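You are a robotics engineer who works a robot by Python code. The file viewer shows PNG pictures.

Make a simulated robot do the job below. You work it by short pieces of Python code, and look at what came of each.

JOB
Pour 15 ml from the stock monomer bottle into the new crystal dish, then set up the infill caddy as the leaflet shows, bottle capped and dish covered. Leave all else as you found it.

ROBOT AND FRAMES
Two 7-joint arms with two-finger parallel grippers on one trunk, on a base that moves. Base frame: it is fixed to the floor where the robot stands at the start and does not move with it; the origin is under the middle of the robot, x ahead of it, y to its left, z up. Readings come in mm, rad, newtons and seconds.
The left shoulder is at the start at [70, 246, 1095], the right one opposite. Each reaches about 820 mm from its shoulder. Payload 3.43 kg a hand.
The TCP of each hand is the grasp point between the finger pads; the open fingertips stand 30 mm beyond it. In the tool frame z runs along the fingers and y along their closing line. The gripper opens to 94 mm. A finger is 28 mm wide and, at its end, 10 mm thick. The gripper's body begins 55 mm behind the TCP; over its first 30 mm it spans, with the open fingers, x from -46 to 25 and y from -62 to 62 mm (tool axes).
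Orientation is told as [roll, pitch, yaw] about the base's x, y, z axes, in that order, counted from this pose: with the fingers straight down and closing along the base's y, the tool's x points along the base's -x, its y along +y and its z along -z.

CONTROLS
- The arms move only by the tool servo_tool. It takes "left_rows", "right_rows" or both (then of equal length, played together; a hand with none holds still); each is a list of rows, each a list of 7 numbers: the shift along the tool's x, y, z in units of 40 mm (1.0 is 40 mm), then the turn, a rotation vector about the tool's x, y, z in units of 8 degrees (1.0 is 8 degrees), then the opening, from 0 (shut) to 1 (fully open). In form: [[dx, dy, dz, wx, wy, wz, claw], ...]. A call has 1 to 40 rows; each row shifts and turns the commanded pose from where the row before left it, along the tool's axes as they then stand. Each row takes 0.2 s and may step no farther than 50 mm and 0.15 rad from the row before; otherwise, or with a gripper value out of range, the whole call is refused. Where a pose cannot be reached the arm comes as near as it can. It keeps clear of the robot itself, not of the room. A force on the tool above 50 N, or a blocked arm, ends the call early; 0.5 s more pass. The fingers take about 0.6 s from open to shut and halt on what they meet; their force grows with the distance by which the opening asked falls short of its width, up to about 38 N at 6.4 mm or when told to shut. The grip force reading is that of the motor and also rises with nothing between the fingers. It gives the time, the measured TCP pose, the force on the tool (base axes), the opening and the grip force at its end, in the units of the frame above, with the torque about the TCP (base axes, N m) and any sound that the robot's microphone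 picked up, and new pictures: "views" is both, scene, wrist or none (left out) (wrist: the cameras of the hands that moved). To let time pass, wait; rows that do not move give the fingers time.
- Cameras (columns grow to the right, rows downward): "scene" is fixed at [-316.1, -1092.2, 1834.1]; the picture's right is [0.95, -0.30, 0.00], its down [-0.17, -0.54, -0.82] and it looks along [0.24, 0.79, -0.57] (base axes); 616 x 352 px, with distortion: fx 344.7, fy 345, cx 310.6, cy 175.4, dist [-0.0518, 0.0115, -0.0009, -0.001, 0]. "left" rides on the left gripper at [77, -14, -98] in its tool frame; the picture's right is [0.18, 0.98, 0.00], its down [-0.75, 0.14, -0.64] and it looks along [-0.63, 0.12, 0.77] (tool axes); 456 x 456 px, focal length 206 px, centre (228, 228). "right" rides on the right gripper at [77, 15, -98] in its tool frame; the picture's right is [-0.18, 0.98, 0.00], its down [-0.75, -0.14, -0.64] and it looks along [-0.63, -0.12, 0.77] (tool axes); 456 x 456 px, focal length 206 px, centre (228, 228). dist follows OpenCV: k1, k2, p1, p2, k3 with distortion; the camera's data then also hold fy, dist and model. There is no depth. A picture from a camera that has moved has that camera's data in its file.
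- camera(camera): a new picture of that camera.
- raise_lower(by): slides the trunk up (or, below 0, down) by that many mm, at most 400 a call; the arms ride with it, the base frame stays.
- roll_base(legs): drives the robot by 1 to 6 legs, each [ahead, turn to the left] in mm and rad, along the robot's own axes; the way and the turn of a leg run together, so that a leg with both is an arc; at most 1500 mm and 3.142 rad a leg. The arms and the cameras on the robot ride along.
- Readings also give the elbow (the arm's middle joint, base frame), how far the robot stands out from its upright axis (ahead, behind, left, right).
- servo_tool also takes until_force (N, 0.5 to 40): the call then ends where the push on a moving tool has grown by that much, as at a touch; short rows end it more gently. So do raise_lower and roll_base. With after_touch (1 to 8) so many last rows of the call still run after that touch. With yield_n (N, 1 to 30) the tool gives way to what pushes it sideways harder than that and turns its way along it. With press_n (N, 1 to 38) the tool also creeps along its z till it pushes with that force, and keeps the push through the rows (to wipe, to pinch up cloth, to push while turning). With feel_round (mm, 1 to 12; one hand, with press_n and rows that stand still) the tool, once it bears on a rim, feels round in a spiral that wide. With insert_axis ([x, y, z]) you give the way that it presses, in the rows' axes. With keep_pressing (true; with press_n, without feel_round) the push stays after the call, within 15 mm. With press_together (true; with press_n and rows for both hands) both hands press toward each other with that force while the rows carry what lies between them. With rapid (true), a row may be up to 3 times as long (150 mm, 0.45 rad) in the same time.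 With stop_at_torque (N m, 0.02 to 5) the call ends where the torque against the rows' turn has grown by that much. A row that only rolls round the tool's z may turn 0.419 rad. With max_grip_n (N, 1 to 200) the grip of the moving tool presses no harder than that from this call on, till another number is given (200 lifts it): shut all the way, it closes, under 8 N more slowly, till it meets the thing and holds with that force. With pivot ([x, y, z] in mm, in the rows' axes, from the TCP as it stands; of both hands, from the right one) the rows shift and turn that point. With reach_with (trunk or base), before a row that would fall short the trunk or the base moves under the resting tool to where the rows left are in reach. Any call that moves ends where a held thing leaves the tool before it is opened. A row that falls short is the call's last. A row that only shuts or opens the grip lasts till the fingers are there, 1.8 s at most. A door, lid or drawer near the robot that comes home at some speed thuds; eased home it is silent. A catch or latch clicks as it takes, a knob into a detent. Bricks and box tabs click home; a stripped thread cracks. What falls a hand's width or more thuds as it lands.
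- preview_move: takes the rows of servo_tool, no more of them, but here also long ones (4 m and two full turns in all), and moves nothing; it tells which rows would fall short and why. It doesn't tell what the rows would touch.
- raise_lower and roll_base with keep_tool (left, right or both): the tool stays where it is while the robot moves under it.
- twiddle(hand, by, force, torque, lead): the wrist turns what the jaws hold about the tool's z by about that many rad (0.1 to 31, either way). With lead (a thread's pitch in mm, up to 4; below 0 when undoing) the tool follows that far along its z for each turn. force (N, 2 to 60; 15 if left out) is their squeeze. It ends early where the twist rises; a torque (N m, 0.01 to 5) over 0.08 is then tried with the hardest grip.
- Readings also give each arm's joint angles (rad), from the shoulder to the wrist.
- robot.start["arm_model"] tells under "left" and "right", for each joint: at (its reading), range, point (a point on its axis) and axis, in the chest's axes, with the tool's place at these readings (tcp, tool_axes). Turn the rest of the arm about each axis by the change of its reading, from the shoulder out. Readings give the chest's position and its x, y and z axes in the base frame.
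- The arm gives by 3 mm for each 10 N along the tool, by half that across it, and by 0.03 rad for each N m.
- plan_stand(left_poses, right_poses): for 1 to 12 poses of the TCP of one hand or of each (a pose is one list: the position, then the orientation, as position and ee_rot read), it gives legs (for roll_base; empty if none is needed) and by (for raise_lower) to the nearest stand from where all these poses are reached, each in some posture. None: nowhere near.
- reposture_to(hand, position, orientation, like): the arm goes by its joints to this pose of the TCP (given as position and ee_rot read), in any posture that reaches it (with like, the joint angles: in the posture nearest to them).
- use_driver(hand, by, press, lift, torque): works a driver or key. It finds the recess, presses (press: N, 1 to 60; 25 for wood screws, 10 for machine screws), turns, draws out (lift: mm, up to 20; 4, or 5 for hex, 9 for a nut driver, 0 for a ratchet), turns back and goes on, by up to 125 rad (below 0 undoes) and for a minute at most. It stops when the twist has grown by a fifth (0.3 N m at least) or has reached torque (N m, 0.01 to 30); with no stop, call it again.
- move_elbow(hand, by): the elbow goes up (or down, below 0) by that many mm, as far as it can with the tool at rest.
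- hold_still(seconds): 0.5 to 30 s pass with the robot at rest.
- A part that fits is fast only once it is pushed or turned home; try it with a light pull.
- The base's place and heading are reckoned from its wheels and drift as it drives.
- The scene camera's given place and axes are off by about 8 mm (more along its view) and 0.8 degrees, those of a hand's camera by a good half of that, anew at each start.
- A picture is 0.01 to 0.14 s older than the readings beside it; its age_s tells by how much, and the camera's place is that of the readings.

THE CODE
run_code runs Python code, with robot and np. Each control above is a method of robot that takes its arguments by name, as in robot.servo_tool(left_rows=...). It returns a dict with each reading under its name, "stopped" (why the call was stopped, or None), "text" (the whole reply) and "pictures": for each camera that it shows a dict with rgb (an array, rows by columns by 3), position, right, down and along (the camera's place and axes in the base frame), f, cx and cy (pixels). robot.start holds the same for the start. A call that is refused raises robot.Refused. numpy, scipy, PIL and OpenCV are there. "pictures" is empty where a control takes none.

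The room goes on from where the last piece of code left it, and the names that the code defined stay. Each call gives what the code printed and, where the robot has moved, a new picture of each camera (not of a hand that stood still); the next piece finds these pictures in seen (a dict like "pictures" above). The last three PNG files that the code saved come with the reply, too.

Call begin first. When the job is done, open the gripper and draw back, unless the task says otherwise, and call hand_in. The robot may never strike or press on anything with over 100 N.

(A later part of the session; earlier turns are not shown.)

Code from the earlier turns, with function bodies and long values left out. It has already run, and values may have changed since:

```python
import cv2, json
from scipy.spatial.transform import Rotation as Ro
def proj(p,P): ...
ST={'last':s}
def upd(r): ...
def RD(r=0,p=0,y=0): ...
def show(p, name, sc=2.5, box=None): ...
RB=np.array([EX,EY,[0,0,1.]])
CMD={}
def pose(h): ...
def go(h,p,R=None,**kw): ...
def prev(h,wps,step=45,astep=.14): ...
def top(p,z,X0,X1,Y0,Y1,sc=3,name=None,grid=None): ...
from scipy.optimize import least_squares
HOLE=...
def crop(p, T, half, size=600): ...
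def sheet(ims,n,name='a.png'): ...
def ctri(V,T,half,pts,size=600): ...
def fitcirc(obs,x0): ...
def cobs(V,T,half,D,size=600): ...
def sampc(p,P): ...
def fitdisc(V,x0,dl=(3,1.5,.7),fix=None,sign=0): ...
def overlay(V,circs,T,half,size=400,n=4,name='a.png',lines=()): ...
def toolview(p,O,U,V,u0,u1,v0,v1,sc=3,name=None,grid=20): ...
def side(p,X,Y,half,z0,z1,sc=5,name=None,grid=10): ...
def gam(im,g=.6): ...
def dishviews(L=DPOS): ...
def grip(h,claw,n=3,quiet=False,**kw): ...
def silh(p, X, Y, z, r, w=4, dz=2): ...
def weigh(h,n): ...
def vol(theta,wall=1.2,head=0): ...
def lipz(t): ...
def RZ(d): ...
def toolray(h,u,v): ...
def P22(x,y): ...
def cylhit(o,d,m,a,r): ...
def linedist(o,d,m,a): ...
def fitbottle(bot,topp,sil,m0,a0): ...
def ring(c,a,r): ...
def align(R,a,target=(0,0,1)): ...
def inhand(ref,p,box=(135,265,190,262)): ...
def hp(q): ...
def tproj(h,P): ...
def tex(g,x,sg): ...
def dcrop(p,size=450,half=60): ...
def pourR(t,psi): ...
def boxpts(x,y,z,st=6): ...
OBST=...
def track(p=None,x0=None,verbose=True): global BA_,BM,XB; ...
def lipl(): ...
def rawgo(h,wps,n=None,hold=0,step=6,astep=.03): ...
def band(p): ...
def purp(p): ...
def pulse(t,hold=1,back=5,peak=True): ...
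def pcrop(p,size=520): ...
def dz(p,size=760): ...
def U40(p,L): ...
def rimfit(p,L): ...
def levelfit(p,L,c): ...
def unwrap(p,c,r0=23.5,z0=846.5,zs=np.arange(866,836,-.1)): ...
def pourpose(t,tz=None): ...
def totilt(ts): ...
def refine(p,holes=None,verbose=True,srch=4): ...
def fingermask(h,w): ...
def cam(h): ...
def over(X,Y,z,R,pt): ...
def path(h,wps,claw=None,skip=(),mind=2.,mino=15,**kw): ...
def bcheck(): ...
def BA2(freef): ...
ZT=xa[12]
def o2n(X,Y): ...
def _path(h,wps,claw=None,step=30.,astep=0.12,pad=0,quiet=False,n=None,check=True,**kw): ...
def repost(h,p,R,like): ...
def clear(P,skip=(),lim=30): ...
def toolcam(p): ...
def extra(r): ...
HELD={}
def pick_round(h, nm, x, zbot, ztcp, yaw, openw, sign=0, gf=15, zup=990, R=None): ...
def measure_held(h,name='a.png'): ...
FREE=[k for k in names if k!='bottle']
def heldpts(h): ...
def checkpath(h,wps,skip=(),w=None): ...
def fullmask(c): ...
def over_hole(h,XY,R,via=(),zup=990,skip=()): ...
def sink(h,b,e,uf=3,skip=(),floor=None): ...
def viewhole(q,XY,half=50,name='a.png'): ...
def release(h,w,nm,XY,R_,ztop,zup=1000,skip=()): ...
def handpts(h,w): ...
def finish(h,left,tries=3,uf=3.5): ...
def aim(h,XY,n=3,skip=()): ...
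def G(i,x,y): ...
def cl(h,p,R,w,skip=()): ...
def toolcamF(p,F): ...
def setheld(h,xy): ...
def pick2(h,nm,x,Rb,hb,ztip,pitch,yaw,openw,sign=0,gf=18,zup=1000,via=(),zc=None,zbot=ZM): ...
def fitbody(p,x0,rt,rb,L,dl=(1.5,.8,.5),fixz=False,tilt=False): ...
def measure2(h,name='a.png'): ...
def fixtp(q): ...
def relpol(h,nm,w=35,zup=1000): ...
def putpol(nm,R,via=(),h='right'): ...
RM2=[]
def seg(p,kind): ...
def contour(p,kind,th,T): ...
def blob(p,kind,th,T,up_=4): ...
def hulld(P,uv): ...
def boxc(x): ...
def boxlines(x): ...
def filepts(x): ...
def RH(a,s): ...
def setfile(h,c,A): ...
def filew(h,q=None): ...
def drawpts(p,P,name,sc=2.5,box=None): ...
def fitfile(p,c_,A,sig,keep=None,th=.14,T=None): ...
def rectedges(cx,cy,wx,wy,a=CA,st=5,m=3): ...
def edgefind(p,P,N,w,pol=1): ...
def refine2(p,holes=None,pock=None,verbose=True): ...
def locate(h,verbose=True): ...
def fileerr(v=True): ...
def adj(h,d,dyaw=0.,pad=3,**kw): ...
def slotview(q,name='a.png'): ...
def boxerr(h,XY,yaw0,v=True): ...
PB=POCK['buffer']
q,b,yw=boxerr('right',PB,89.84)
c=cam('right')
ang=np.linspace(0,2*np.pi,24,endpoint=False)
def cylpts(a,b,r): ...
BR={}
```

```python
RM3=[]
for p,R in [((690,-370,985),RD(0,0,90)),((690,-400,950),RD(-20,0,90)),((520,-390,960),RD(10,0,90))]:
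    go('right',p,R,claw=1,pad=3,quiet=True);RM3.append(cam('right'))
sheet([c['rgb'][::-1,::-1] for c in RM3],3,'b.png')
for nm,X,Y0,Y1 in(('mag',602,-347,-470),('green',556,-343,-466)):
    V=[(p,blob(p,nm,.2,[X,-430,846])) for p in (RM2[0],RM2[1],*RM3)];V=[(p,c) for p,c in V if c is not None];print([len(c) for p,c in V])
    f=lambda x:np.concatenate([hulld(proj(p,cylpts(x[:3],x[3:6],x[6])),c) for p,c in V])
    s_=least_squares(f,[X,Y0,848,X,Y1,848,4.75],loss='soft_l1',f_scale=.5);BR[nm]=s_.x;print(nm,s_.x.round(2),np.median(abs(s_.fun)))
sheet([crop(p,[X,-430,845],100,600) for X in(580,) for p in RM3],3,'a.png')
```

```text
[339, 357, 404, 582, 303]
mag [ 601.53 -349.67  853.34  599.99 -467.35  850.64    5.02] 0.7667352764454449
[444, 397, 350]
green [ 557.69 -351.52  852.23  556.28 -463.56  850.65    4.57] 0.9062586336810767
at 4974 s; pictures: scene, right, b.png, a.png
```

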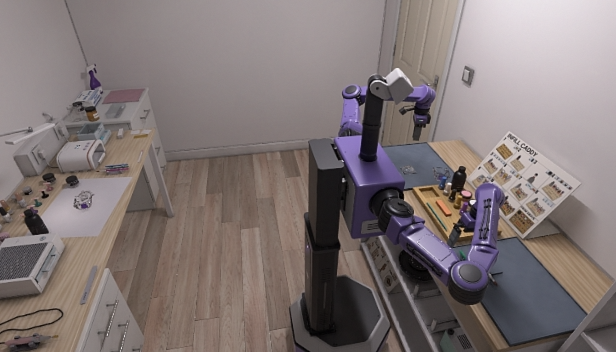

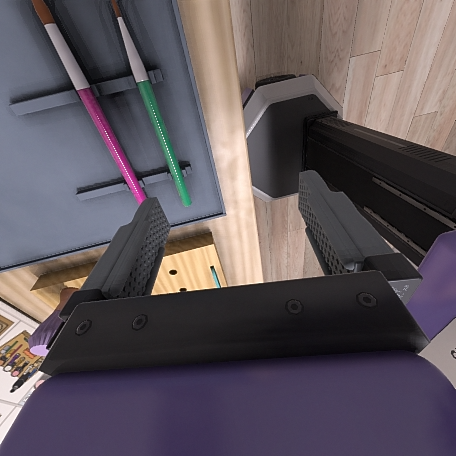

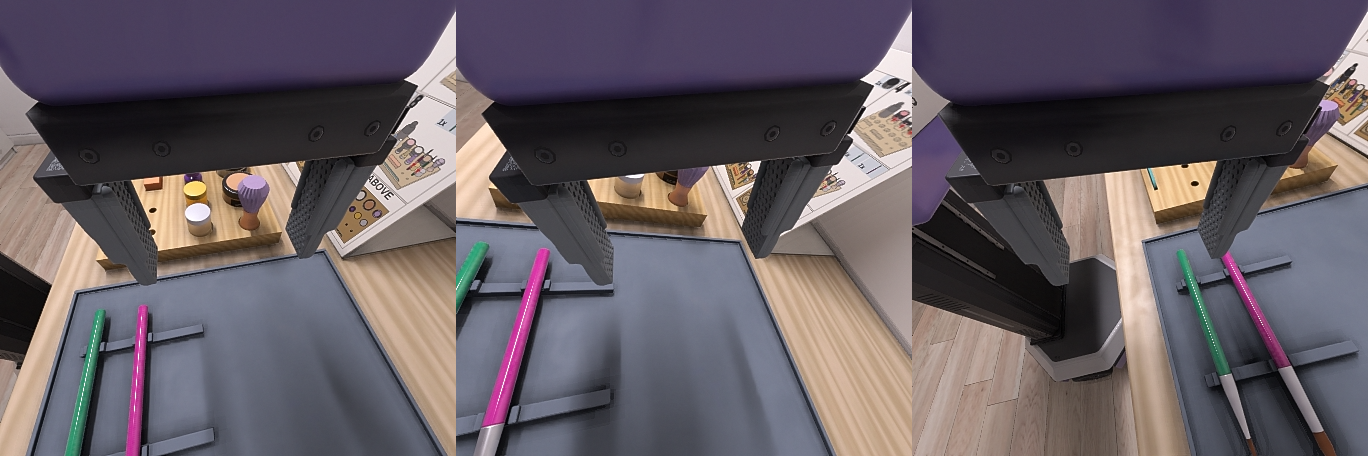

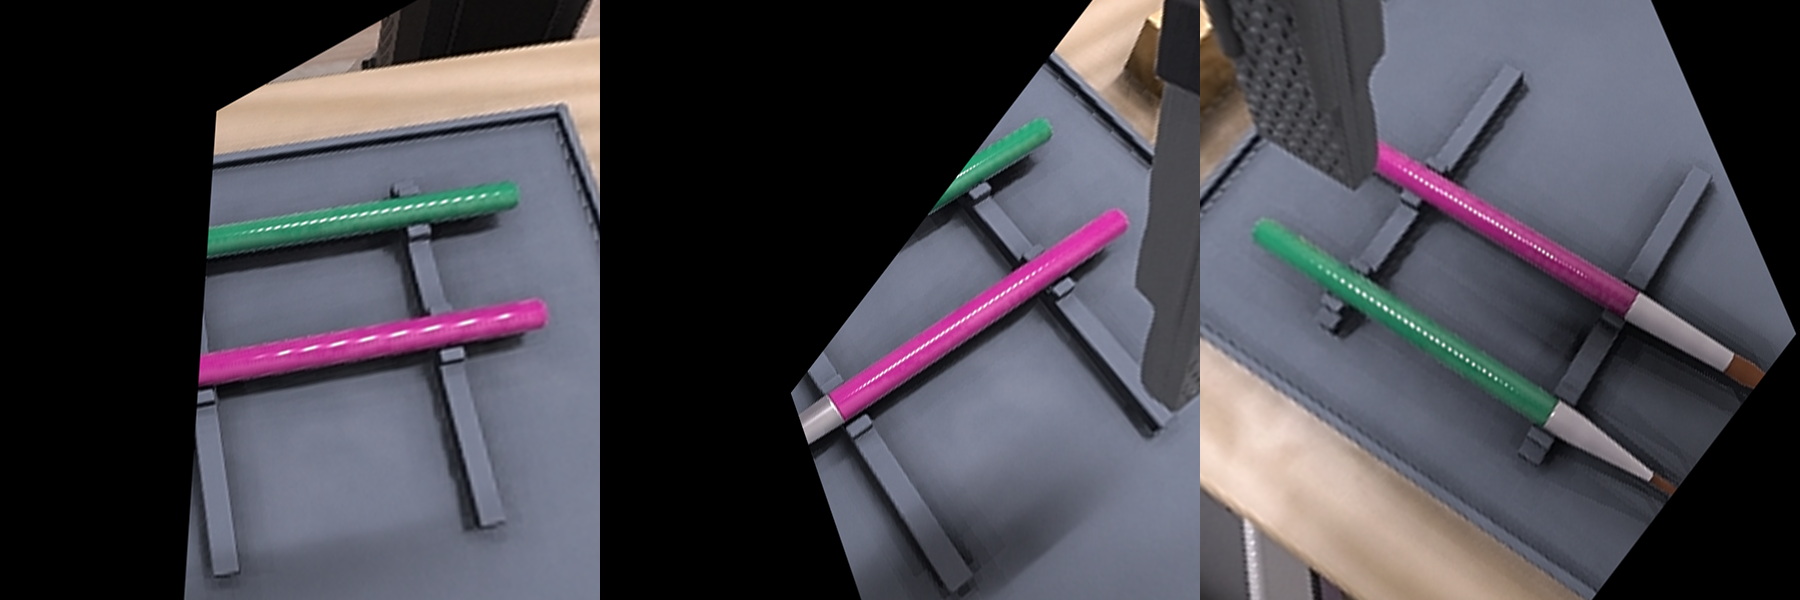

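```python
def blobh(p,kind,th,T,up_=4,mask=True):
    s=cv2.resize(seg(p,kind).astype(np.float32),None,fx=up_,fy=up_,interpolation=cv2.INTER_LINEAR);m=(s>th).astype(np.uint8)
    m=cv2.morphologyEx(m,cv2.MORPH_CLOSE,cv2.getStructuringElement(cv2.MORPH_ELLIPSE,(17,17)))
    n,l=cv2.connectedComponents(m)
    for Ti in np.atleast_2d(T):
        uv=proj(p,np.array(Ti,float))[0];i,j=int((uv[1]+.5)*up_),int((uv[0]+.5)*up_)
        if 0<=i<l.shape[0] and 0<=j<l.shape[1] and l[i,j]>0: break
    else: return None
    cs=cv2.findContours((l==l[i,j]).astype(np.uint8),cv2.RETR_EXTERNAL,cv2.CHAIN_APPROX_NONE)[0];c=max(cs,key=len)[:,0]
    c=(c+.5)/up_-.5;c=c[hulld(c,c)>-.6];fm=cv2.dilate(fingermask(p['h'],p['w']).astype(np.uint8),np.ones((5,5)))
    k=(c>2).all(1)&(c<453).all(1);c=c[k];return (c[fm[c[:,1].round().astype(int),c[:,0].round().astype(int)]==0] if mask else c)[::2]
for nm,X,Y0,Y1 in(('mag',601,-347,-470),('green',556,-343,-466)):
    V=[(p,blobh(p,nm,.2,[[X,y_,850] for y_ in(-430,-400,-370)])) for p in (RM2[0],RM2[1],RM2[6],*RM3)];V=[(p,c) for p,c in V if c is not None];print([len(c) for p,c in V])
    f=lambda x:np.concatenate([hulld(proj(p,cylpts(x[:3],x[3:6],x[6])),c) for p,c in V])
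    s_=least_squares(f,[X,Y0,850,X,Y1,850,4.75],loss='soft_l1',f_scale=.5);BR[nm]=x=s_.x;print(nm,s_.x.round(2),np.median(abs(s_.fun)),[np.median(abs(hulld(proj(p,cylpts(x[:3],x[3:6],x[6])),c))).round(2) for p,c in V])
print(ST['last']["right joints allow a turn about the tool's z of"],robot.start['arm_model']['right']['range'],ST['last']['right_joint angles'])
```

```text
[218, 332, 186, 346, 324, 148]
mag [ 601.18 -355.47  851.97  600.43 -467.44  851.19    5.37] 0.6871248636869325 [np.float64(0.82), np.float64(1.75), np.float64(0.65), np.float64(0.36), np.float64(0.82), np.float64(0.62)]
[214, 230, 104, 141, 98, 111]
green [ 557.51 -351.95  852.79  557.34 -464.84  851.8     4.98] 0.6640915183761962 [np.float64(0.44), np.float64(1.35), np.float64(1.42), np.float64(0.16), np.float64(0.6), np.float64(1.46)]
[2.793, -3.665] [[-1.15192, 2.96706], [-0.40143, 2.56563], [-2.56563, 2.56563], [0.03491, 2.51327], [-2.86234, 2.86234], [-2.86234, 2.86234], [-3.00197, 3.00197]] [1.45, 1.335, 1.894, 2.29, -0.44, -2.339, 0.281]
at 4974 s; pictures: none, as the robot has not moved
```

```python
go('right',[600,-440,1000],RD(0,0,0),claw=30/94,pad=1,quiet=True)
for X,nm in((600.8,'mag'),(557,'green')):
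  for pp in (35,45):
    Rp=RD(0,pp,-90);tp=np.array([X,-428,851.5])-25*Rp[:,2]
    print(nm,pp,'pick',cl('right',tp,Rp,26,tuple(k for k in OBST if k[:2]==nm[0]+('g' if nm=='mag' else 'r'))));prev('right',[(tp+[0,0,100],Rp),(tp,None)])
    for psi in (90,70):
        Ri=RD(0,pp-90,psi);ti=np.array([*HOLE[nm][:2],838+80])-25*Ri[:,2]
        print('   ins',psi,cl('right',ti,Ri,20));prev('right',[(ti+[0,-60,120],RD(0,-20,psi)),(ti+[0,0,40],Ri),(ti,None)])
```

```text
mag 35 pick {'gr4': 22.4, 'gr5': 16.0, 'gr6': 14.3, 'gr7': 14.3, 'gr8': 14.3, 'gr9': 12.3, 'gr10': 16.2, 'gr11': 23.7, 'table': 9.4, 'mat': 1.9}
every row is in reach
   ins 90 {}
every row is in reach
   ins 70 {}
every row is in reach
mag 45 pick {'gr4': 23.3, 'gr5': 16.7, 'gr6': 14.4, 'gr7': 14.3, 'gr8': 13.4, 'gr9': 10.6, 'gr10': 13.6, 'gr11': 19.6, 'table': 8.1, 'mat': 0.6}
every row is in reach
   ins 90 {}
every row is in reach
   ins 70 {}
every row is in reach
green 35 pick {'mg4': 22.2, 'mg5': 15.7, 'mg6': 14.0, 'mg7': 14.0, 'mg8': 14.0, 'mg9': 12.1, 'mg10': 16.0, 'mg11': 23.5, 'table': 9.4, 'mat': 1.9}
every row is in reach
   ins 90 {}
every row is in reach
   ins 70 {}
every row is in reach
green 45 pick {'mg4': 23.1, 'mg5': 16.4, 'mg6': 14.1, 'mg7': 14.0, 'mg8': 13.2, 'mg9': 10.3, 'mg10': 13.4, 'mg11': 19.4, 'table': 8.1, 'mat': 0.6}
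every row is in reach
   ins 90 {}
every row is in reach
   ins 70 {}
every row is in reach
at 4978 s; pictures: scene, right
```

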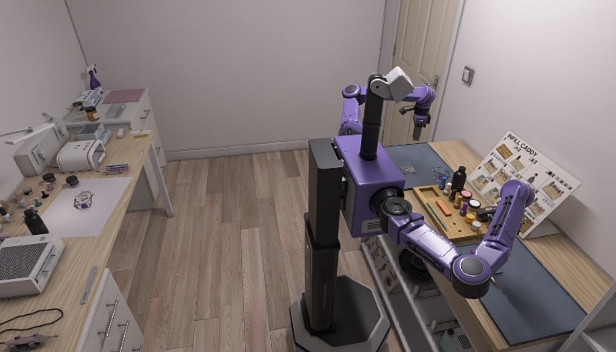

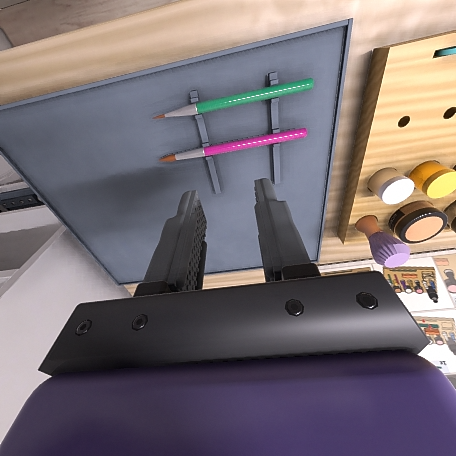

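```python
Rp=RD(0,35,-90);tp=np.array([600.8,-428,851.5])-25*Rp[:,2]
path('right',[(tp+[0,0,110],Rp),(tp+[0,0,25],None)],claw=26/94,pad=3,astep=.1)
print(ST['last']['right_joint angles'])
c=fixtp(cam('right'));cb=blobh(c,'mag',.2,[[601,y_,851.5] for y_ in(-400,-380)])
s_=least_squares(lambda x:hulld(proj(c,cylpts([x[0],x[1],851.5],[x[2],-468,851.5],x[3])),cb),[601,-350,601,4.8],loss='soft_l1',f_scale=.5);print(s_.x,np.median(abs(s_.fun)),c['tp_true'])
show(c,'a.png',3,(100,130,350,400))
```

```text
t=4982.3 right p=[ 601.  -444.3  896.2] rpy=[  0.   35.4 -89.9] F=[-0.3 -0.4  0.1] M=[-0.02  0.02 -0.02] w=25.6 g=0.0 el=[ 283. -655. 1090.] 
[1.639, 1.538, 1.382, 1.939, -0.585, -1.487, 2.265]
[ 600.837 -348.372  599.91     5.346] 0.45104688765863443 [ 600.71  -445.043  895.985]
at 4982 s; pictures: scene, right, a.png
```

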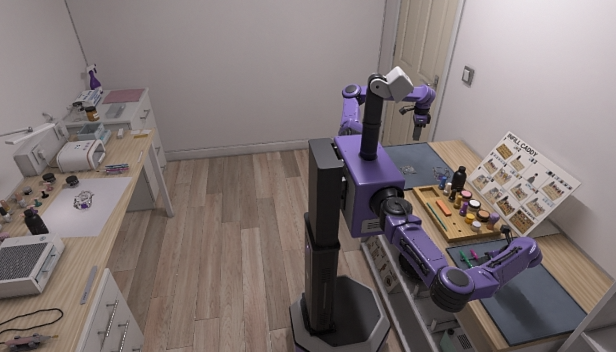

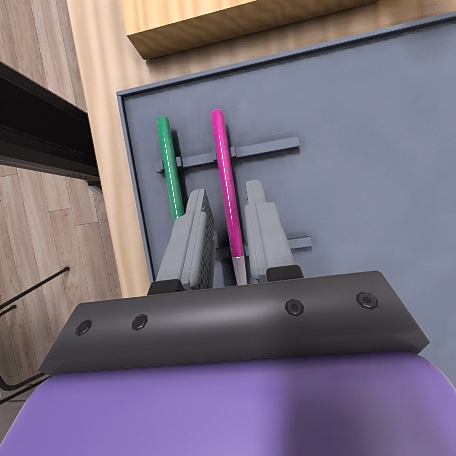

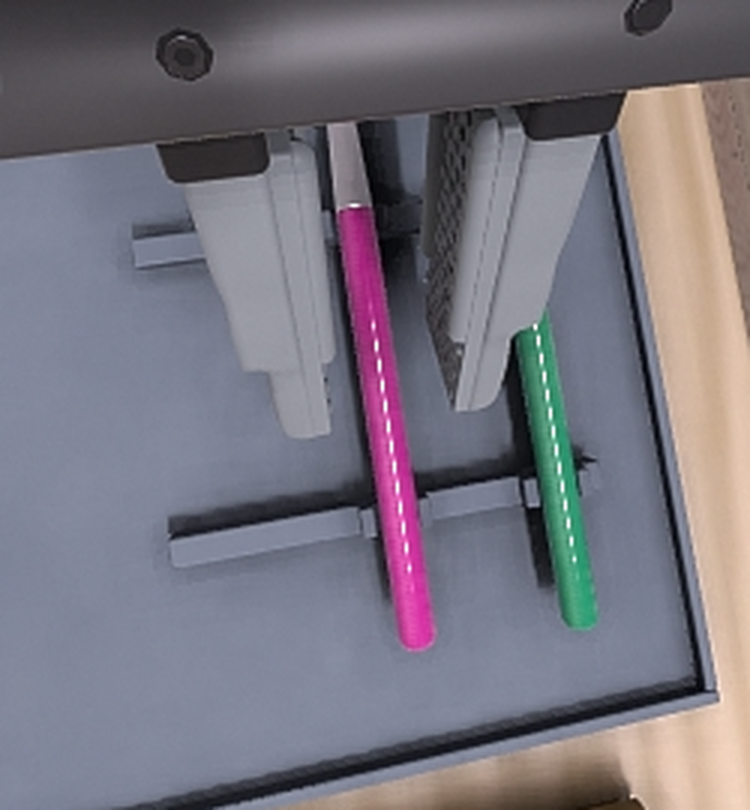

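```python
MG=tuple(k for k in OBST if k[:2]=='mg');GR=tuple(k for k in OBST if k[:2]=='gr')
Rp=RD(0,35,-90.3);tp=np.array([599.8,-428,851.5])-25*Rp[:,2]
r=go('right',tp,Rp,step=3,until_force=3.5,pad=2,skip=MG+('mat',))
r=grip('right',0,7,max_grip_n=18)
c0=fixtp(cam('right'))
for k in MG: OBST.pop(k)
go('right',CMD['right'][0]+[0,0,12],None,step=4,quiet=True,skip=('mat',));go('right',CMD['right'][0]+[0,0,60],None,step=15,pad=2)
c=fixtp(cam('right'));show(c,'a.png',3,(100,130,350,400));show(c0,'b.png',3,(100,130,350,400))
```

```text
t=4984.7 right p=[ 599.3 -442.3  871.5] rpy=[  0.   35.2 -89.9] F=[ 0.5 -0.4  0.5] M=[ 0.01  0.01 -0.01] w=25.6 g=0.2 el=[ 287. -654. 1088.] 
t=4987.1 right p=[ 600.  -442.   871.7] rpy=[ -0.1  34.9 -90.2] F=[ 2.9 -0.3  1. ] M=[-0.01 -0.1   0.08] w=8.6 g=21.9 el=[ 284. -655. 1089.] 
t=4989.5 right p=[ 599.4 -440.3  944.3] rpy=[ -0.1  35.  -90.4] F=[ 0.  -1.1  0.1] M=[-0.01 -0.01 -0.04] w=8.6 g=21.3 el=[ 278. -654. 1096.]
at 4990 s; pictures: scene, right, a.png, b.png
```

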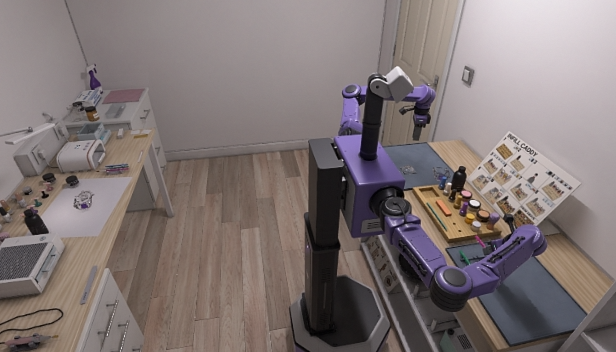

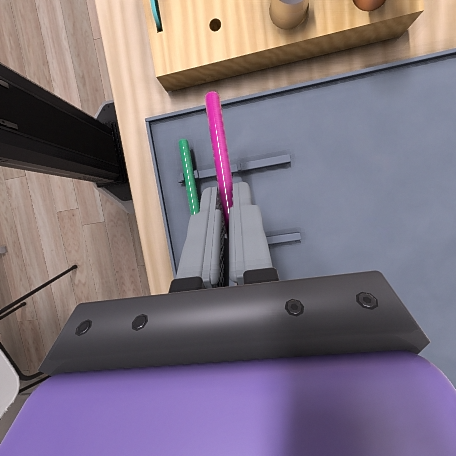

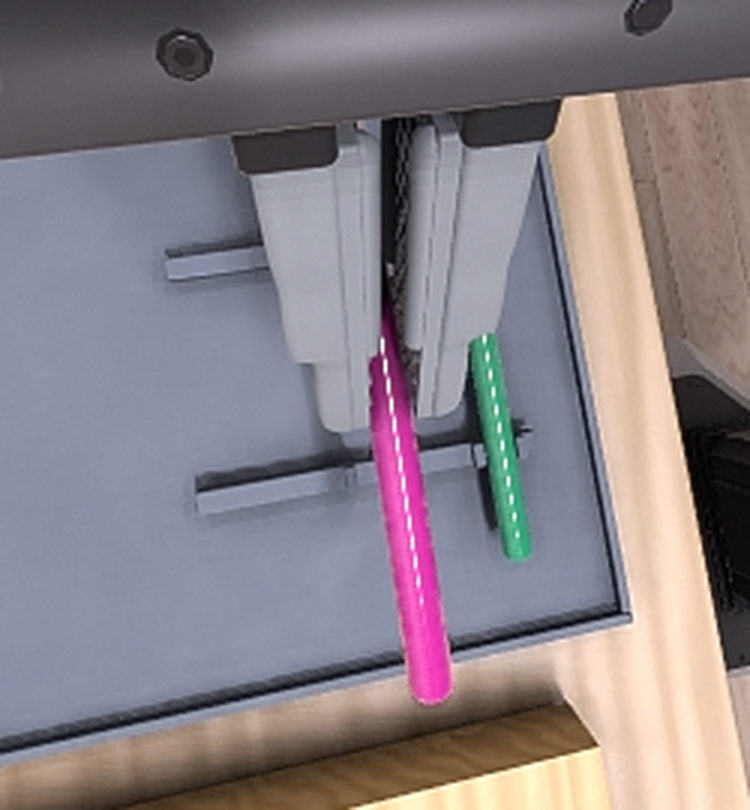

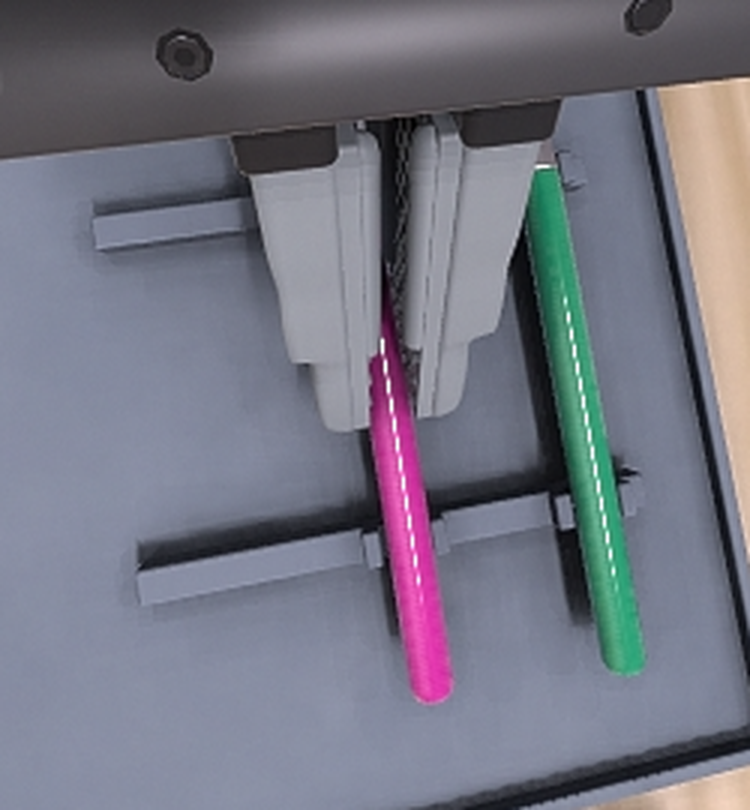

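```python
def setbrush(E,D,L=182):
    # E: handle end, D: unit axis to the bristles (tool frame)
    HELD['right']=dict(nm='brush',bot=np.array(E),D=np.array(D),pts=np.vstack([cylpts(E+D*s,E+D*(s+5),4.8)[::4] for s in np.arange(0,L-4,10)]))
E=c0['tR_true'].T@(np.array([600.8,-349,851.5])-c0['tp_true']);print(E)
D=c0['tR_true'].T@np.array([0,-1.,0]);E[1]=.7;D[1]=0;D/=np.linalg.norm(D);setbrush(E,D);print(E,D)
def upright(psi):
    R=RD(0,-55,psi);d=R@HELD['right']['D'];v=np.cross(d,[0,0,1.]);return Ro.from_rotvec(v/np.linalg.norm(v)*np.arcsin(np.linalg.norm(v))).as_matrix()@R
Ri=upright(90);ti=np.array([*HOLE['mag'][:2],ZT+6])-Ri@E;print(ti)
path('right',[([600,-440,1030],None),([620,-440,1050],RD(0,0,0)),([620,-340,1050],RD(0,-25,80)),(ti+[0,-20,70],Ri),(ti+[0,0,20],None)],step=25,astep=.1,quiet=True)
go('right',ti,Ri,step=6,pad=3)
print(ST['last']['right_joint angles'])
cr=locate('right');show(cr,'a.png',2)
RLw=RD(0,-20,5);pl=np.array([590,-50,945.]);print(checkpath('left',[([590,100,1040],RLw),([*pl[:2],1020],None),(pl,None)]))
```

```text
[64.334  1.285 68.723]
[64.334  0.7   68.723] [-0.821  0.    -0.572]
[ 608.08  -233.145  957.029]
t=5001.0 right p=[ 608.3 -234.   958.3] rpy=[ -0.3 -54.9  90.4] F=[ 0.4 -0.6  0.6] M=[ 0.    0.   -0.01] w=8.6 g=21.2 el=[ 369. -623. 1043.] 
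[1.049, 1.178, 2.054, 2.105, -0.728, -1.138, -0.597]
 refine2 right ['green', 'mag'] edges 28 med 0.11 [1.36 0.44 0.61] [ 0.   -0.    0.17]
{}
at 5001 s; pictures: scene, right, a.png
```

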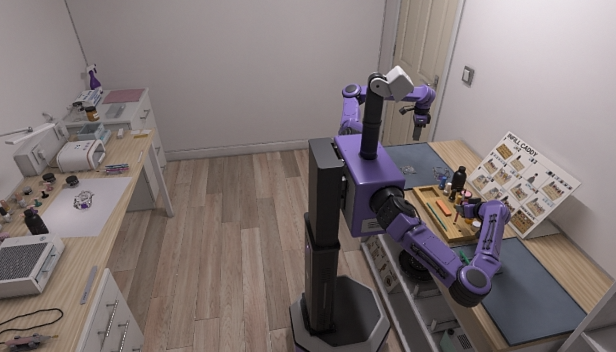

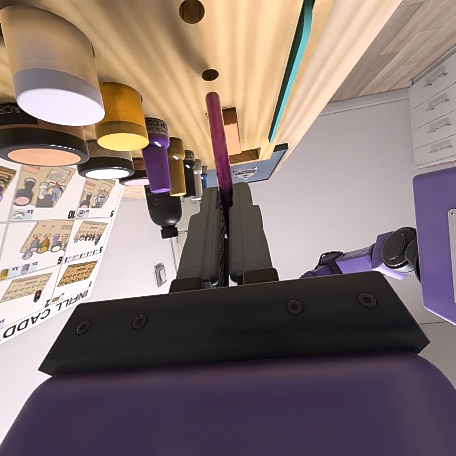

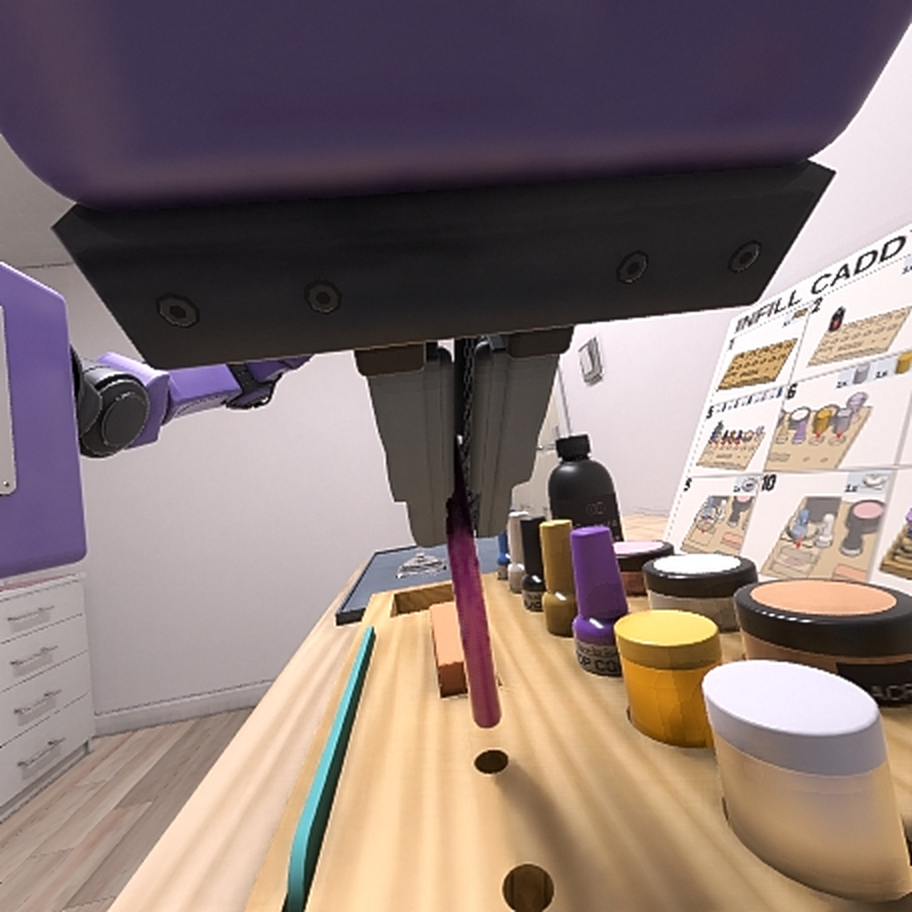

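```python
RLw=RD(0,-20,-10);pl=np.array([580,-75,945.])
path('left',[([590,80,1040],RLw),([*pl[:2],1020],None),(pl,None)],pad=3,mino=30)
cl_=locate('left');cr=locate('right')
b=cr['tp_true']+cr['tR_true']@HELD['right']['bot'];d=cr['tR_true']@HELD['right']['D'];print(b,d)
overlay([cl_,cr],[[*HOLE['mag'][:2],ZT,5.45],[*b,4.75],[*(b+40*d),4.75]],[607.4,-213.5,885],45,700,2,'a.png')
```

```text
t=5004.5 left p=[580.3 -75.6 946.9] rpy=[ -0.2 -19.9 -10.1] F=[-0.4 -0.1 -0.2] M=[ 0.01 -0.03  0.  ] w=14.0 g=0.0 el=[ 454.  233. 1269.] 
 refine2 left ['green', 'mag'] edges 54 med 0.11 [1.19 0.14 0.34] [-0.04 -0.05 -0.02]
 refine2 right ['green', 'mag'] edges 26 med 0.11 [1.35 0.05 0.93] [-0.05 -0.07  0.31]
[ 608.646 -213.668  865.859] [-0.003  0.005  1.   ]
at 5005 s; pictures: scene, left, a.png
```

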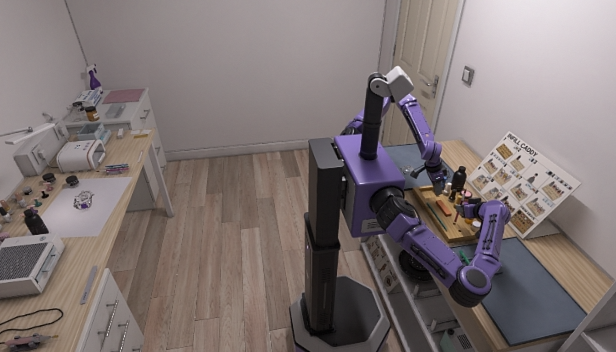

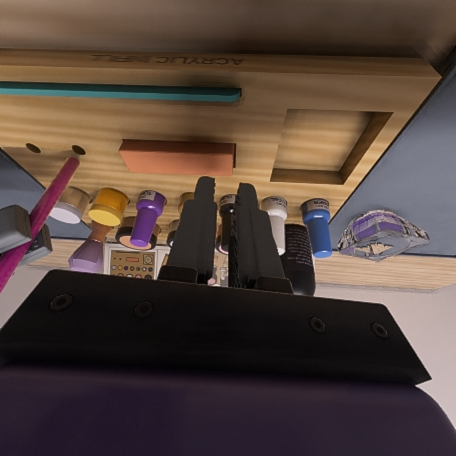

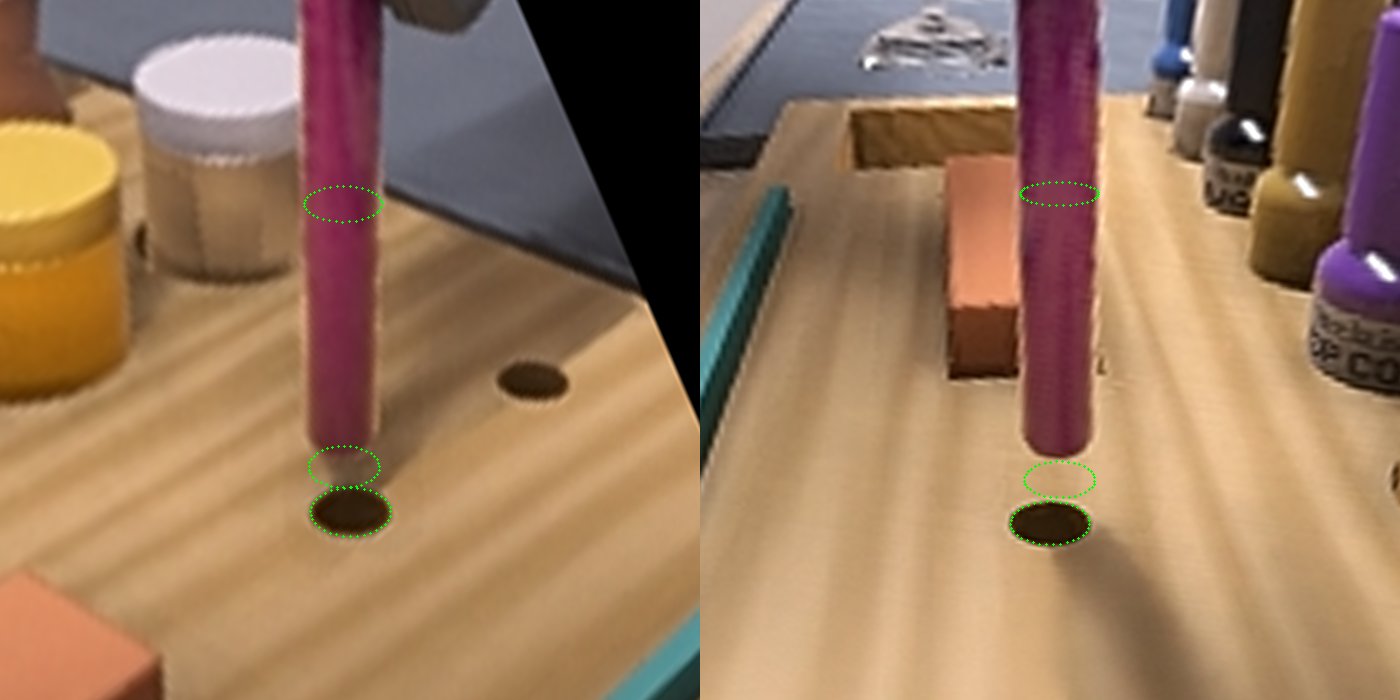

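```python
H=HELD['right'];setbrush(H['bot']+5.5*H['D'],H['D'])
def axisxy(V,XY,z,dz=2):
    XY=np.array(XY[:2],float)
    for it,w in enumerate((4.2,2,1.5)):
        A=[];B=[];rs=[]
        for p in V:
            a=np.r_[XY,0]-p['position'];a[2]=0;a/=np.linalg.norm(a);u=np.cross(a,[0,0,1.]);D_,o=silh(p,*XY,z,4.75,w,dz)
            A.append(u[:2]);B.append((o[1][0]-o[0][0])/2);rs.append((o[1][0]+o[0][0])/2)
        XY=XY+np.linalg.solve(A,B)
    return XY,np.round(rs,2)
def brusherr(nm,v=False):
    cl_=locate('left',v);cr=locate('right',v);H=HELD['right'];b=cr['tp_true']+cr['tR_true']@H['bot'];d=cr['tR_true']@H['D']
    Z=np.array([6,10,14,20,28,36,44.]);M=[axisxy([cl_,cr],b+d*s,b[2]+s) for s in Z];P=np.array([m[0] for m in M])
    sl=np.median([(P[j]-P[i])/(Z[j]-Z[i]) for i in range(7) for j in range(i+2,7)],0);b0=np.median(P-Z[:,None]*sl,0)
    print('  model',b.round(2),'seen',b0.round(2),'tilt',np.degrees(sl).round(2),'r',np.median([m[1] for m in M],0),'err',(HOLE[nm][:2]-b0).round(2))
    return cl_,cr,np.r_[b0,b[2]],sl
cl_,cr,b,sl=brusherr('mag')
adj('right',[*(HOLE['mag'][:2]-b[:2]),ZT+2.5-b[2]],step=3)
for i in range(3):
    cl_,cr,b,sl=brusherr('mag');e=HOLE['mag'][:2]-b[:2]
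    if np.linalg.norm(e)<.4 or i==2: break
    adj('right',[*(e*.7),0])
overlay([cl_,cr],[[*HOLE['mag'][:2],ZT,5.45],[*b,4.75]],[607.4,-213.5,870],25,600,2,'a.png')
```

```text
model [ 608.63 -213.63  871.37] seen [ 608.24 -212.39] tilt [ 0.19 -1.  ] r [4.25 4.75] err [-0.86 -1.15]
  model [ 607.88 -214.05  860.43] seen [ 607.69 -213.14] tilt [-0.14 -0.73] r [4.25 4.65] err [-0.31 -0.39]
  model [ 607.88 -214.42  859.59] seen [ 607.63 -214.11] tilt [ 0.02 -0.87] r [4.2 4.6] err [-0.25  0.58]
  model [ 607.86 -214.43  859.63] seen [ 607.6  -214.05] tilt [ 0.08 -0.94] r [4.2 4.6] err [-0.22  0.51]
at 5008 s; pictures: scene, right, a.png
```

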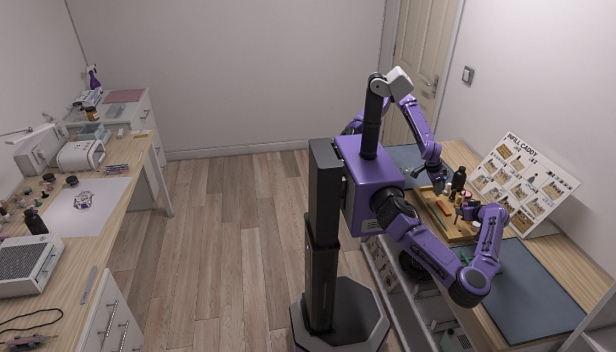

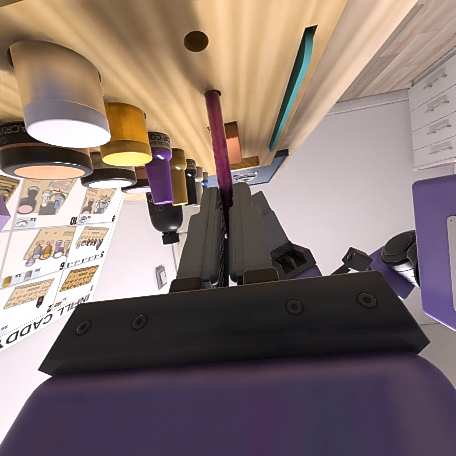

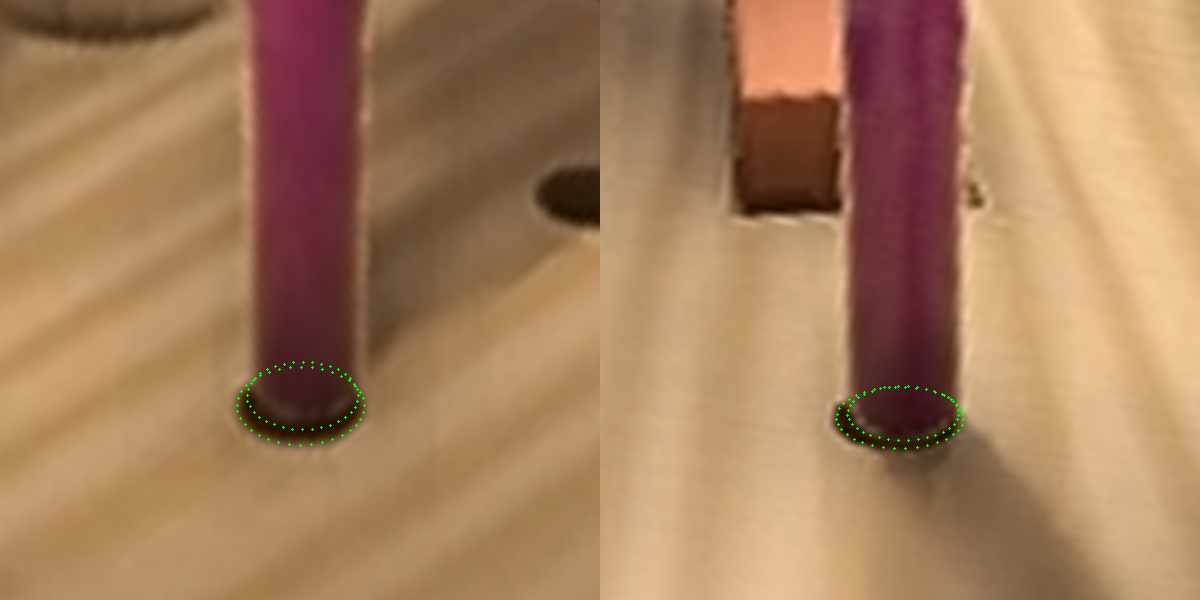

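```python
z0=pose('right')[0][2]
adj('right',[-.25,.45,-6],pad=0,step=1,until_force=2.5)
r=upd(robot.hold_still(seconds=1));dz=z0-pose('right')[0][2];print(dz,RB@r['right_mean force'])
if dz>4:
    left=sink('right',b-[0,0,dz],np.array([0,.4]),uf=3)
cl_=locate('left',False);cr=locate('right',False);print(cr['tp_true']+cr['tR_true']@HELD['right']['bot'])
overlay([cl_,cr],[[*HOLE['mag'][:2],ZT,5.45]],[607.4,-213.5,885],45,600,2,'a.png')
```

```text
5.5 [-0.066  0.042 -0.19 ]
t=5013.8 right p=[ 607.4 -234.9  925.3] rpy=[ -0.2 -55.   90.4] F=[ 0.3 -0.4  1.1] M=[ 0.03 -0.03 -0.02] w=8.6 g=22.0 el=[ 366. -625. 1031.] STOP: stopped in row 13 (right hand): the force on the tool changed by as much as was asked; the commanded pose now lies on the row's line, as far along as the tool got
  sank 15.4 of 16.1 F [-0.3  0.3  0.5]
[ 608.206 -213.511  838.85 ]
at 5015 s; pictures: scene, right, a.png
```

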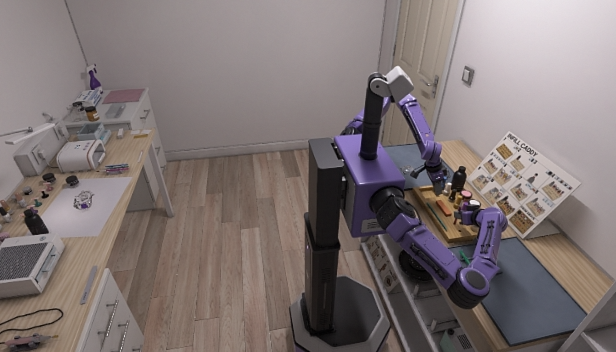

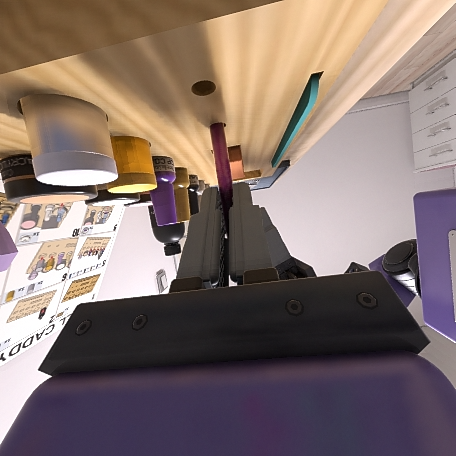

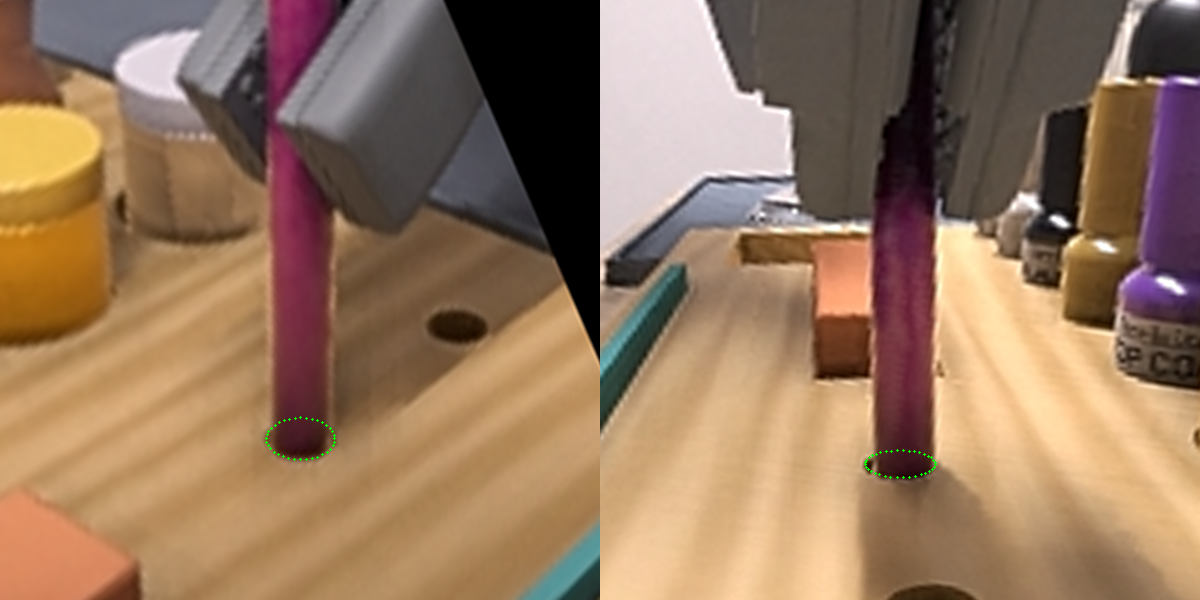

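```python
grip('right',28/94,6,quiet=True);HELD.pop('right')
p0=CMD['right'][0]
path('right',[(p0+[0,-40,15],None),(p0+[0,-90,70],None)],step=12,pad=1,quiet=True)
FREE.remove('mag');OBST['mag']=(*HOLE['mag'][:2],18,1016)
cl_=cam('left');show(cl_,'b.png',2)
Rp=RD(0,35,-90);tp=np.array([557,-428,851.5])-25*Rp[:,2]
path('right',[([620,-400,1030],RD(0,-25,80)),([620,-450,1030],RD(0,0,0)),(tp+[0,0,110],Rp),(tp+[0,0,25],None)],claw=26/94,pad=3,astep=.1)
c=fixtp(cam('right'));cb=blobh(c,'green',.2,[[557,y_,851.5] for y_ in(-400,-380)])
s_=least_squares(lambda x:hulld(proj(c,cylpts([x[0],x[1],851.5],[x[2],-465,851.5],x[3])),cb),[557,-350,557,4.8],loss='soft_l1',f_scale=.5);xg=s_.x;print(s_.x,np.median(abs(s_.fun)),c['tp_true'])
show(c,'a.png',3,(100,130,350,400))
```

```text
t=5028.5 right p=[ 557.  -442.   897.7] rpy=[ -0.1  35.  -90.3] F=[ 0.5 -1.  -0.1] M=[-0.01  0.02  0.  ] w=26.0 g=0.1 el=[ 240. -660. 1091.] 
[ 556.447 -352.354  555.781    5.202] 0.496294657562629 [ 556.656 -441.337  896.954]
at 5029 s; pictures: scene, right, b.png, a.png
```

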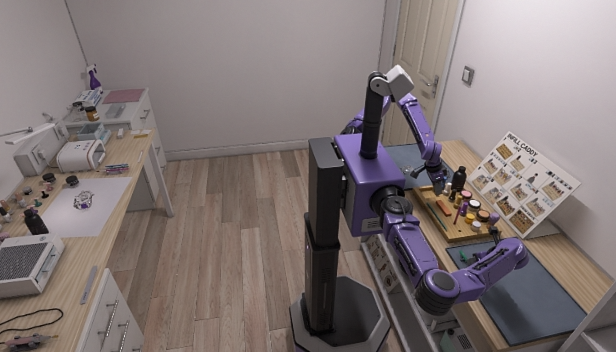

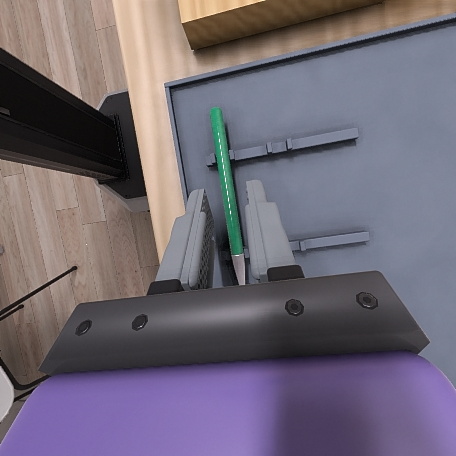

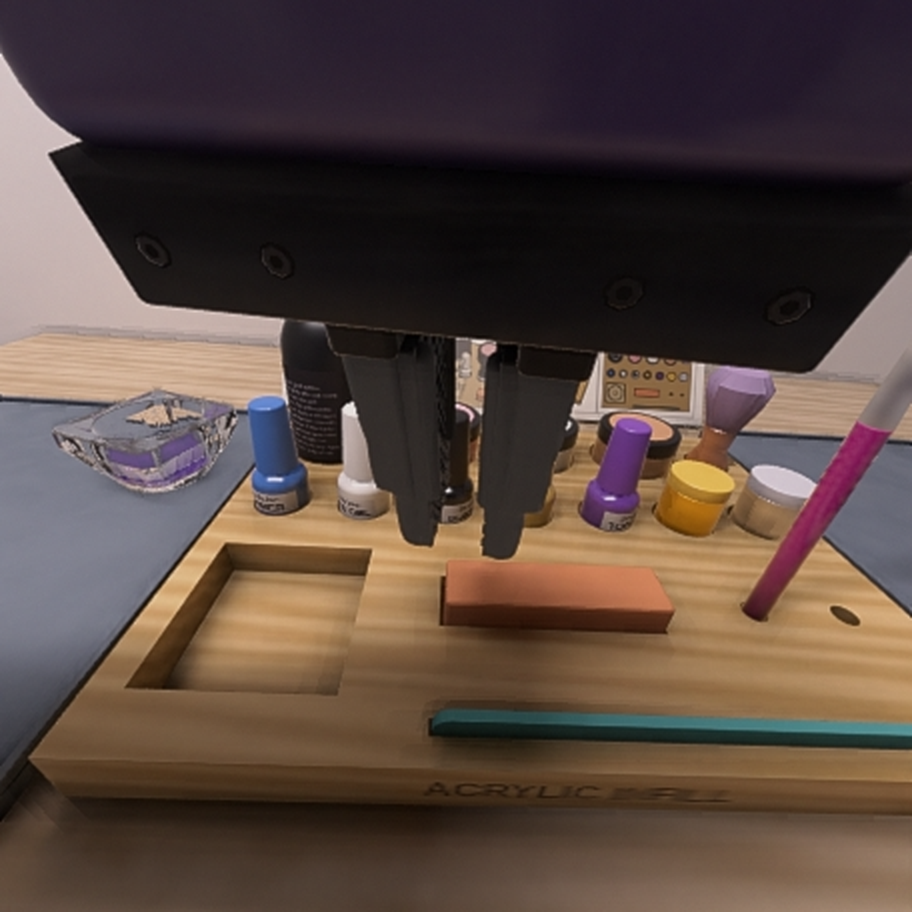

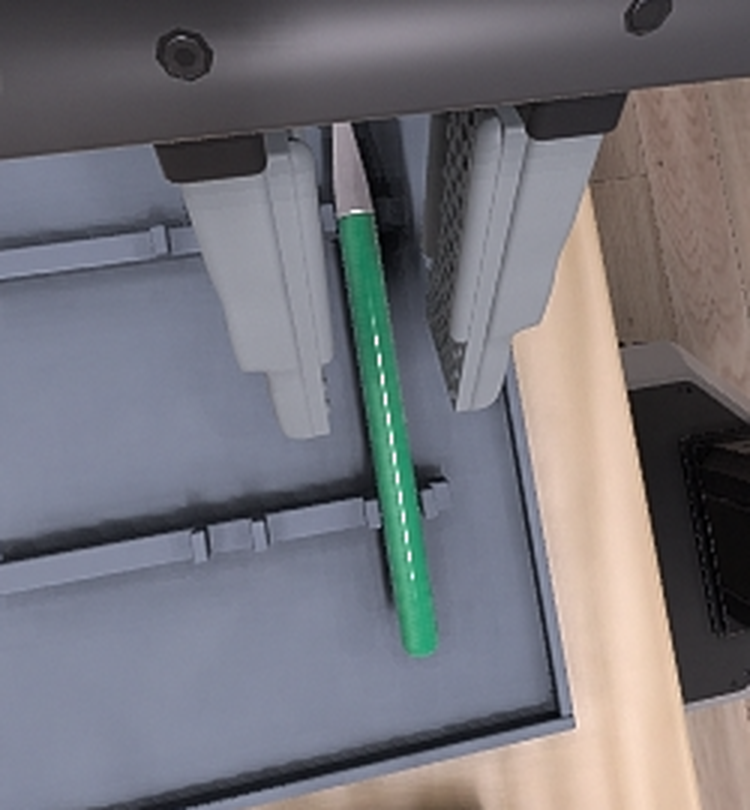

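```python
Rp=RD(0,35,-90.2);tp=np.array([556.1,-426,851.5])-25*Rp[:,2]
r=go('right',tp,Rp,step=3,until_force=3.5,pad=2,skip=GR+('mat',));assert not r['stopped']
r=grip('right',0,7,max_grip_n=18)
c0=fixtp(cam('right'))
for k in GR: OBST.pop(k)
go('right',CMD['right'][0]+[0,0,12],None,step=4,quiet=True,skip=('mat',));go('right',CMD['right'][0]+[0,0,60],None,step=15,pad=2)
c=fixtp(cam('right'));show(c,'b.png',3,(100,130,350,400))
E=c0['tR_true'].T@(np.array([556.4,-351.5,851.5])-c0['tp_true']);D=c0['tR_true'].T@np.array([0,-1.,0]);E[1]=.5;D[1]=0;D/=np.linalg.norm(D);setbrush(E,D,172);print(E,D)
Ri=upright(90);ti=np.array([*HOLE['green'][:2],ZT+9])-Ri@E;print(ti)
path('right',[([590,-460,1020],None),([620,-470,1040],RD(0,0,0)),([620,-400,1040],RD(0,-25,80)),(ti+[0,-40,50],Ri),(ti+[0,0,20],None)],step=25,astep=.1,quiet=True)
go('right',ti,Ri,step=6,pad=3)
cl_=locate('left');cr=locate('right')
b=cr['tp_true']+cr['tR_true']@HELD['right']['bot'];d=cr['tR_true']@HELD['right']['D'];print(b,d)
overlay([cl_,cr],[[*HOLE['green'][:2],ZT,5.45],[*b,4.75],[*(b+40*d),4.75]],[607.3,-256.3,885],45,700,2,'a.png')
```

```text
t=5030.9 right p=[ 555.7 -440.4  873.5] rpy=[ -0.1  35.  -90.4] F=[-0.4 -0.2  0.8] M=[ 0.    0.   -0.01] w=26.0 g=0.1 el=[ 241. -658. 1093.] 
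t=5033.5 right p=[ 555.3 -439.9  873.2] rpy=[ -0.1  35.1 -90.2] F=[-0.8 -0.3  0.4] M=[0.03 0.04 0.03] w=8.8 g=16.6 el=[ 241. -658. 1093.] 
t=5035.8 right p=[ 555.8 -439.7  945.7] rpy=[ -0.1  35.  -90.3] F=[-0.4  0.5 -0.1] M=[-0.04  0.01  0.03] w=8.8 g=16.9 el=[ 238. -659. 1093.] 
[59.174  0.5   67.967] [-0.818  0.    -0.575]
[ 607.761 -277.875  955.443]
t=5047.4 right p=[ 607.9 -278.4  953.7] rpy=[  0.1 -54.9  89.9] F=[-0.9  0.3 -0.9] M=[0.01 0.   0.01] w=8.8 g=16.5 el=[ 338. -640. 1073.] 
 refine2 left ['green'] edges 54 med 0.11 [1.22 0.17 0.45] [-0.05 -0.02 -0.04]
 refine2 right ['green'] edges 12 med 0.12 [-0.65  2.46  0.25] [-0.05  0.    0.7 ]
[ 608.59  -253.801  866.05 ] [0.    0.001 1.   ]
at 5047 s; pictures: scene, right, b.png, a.png
```

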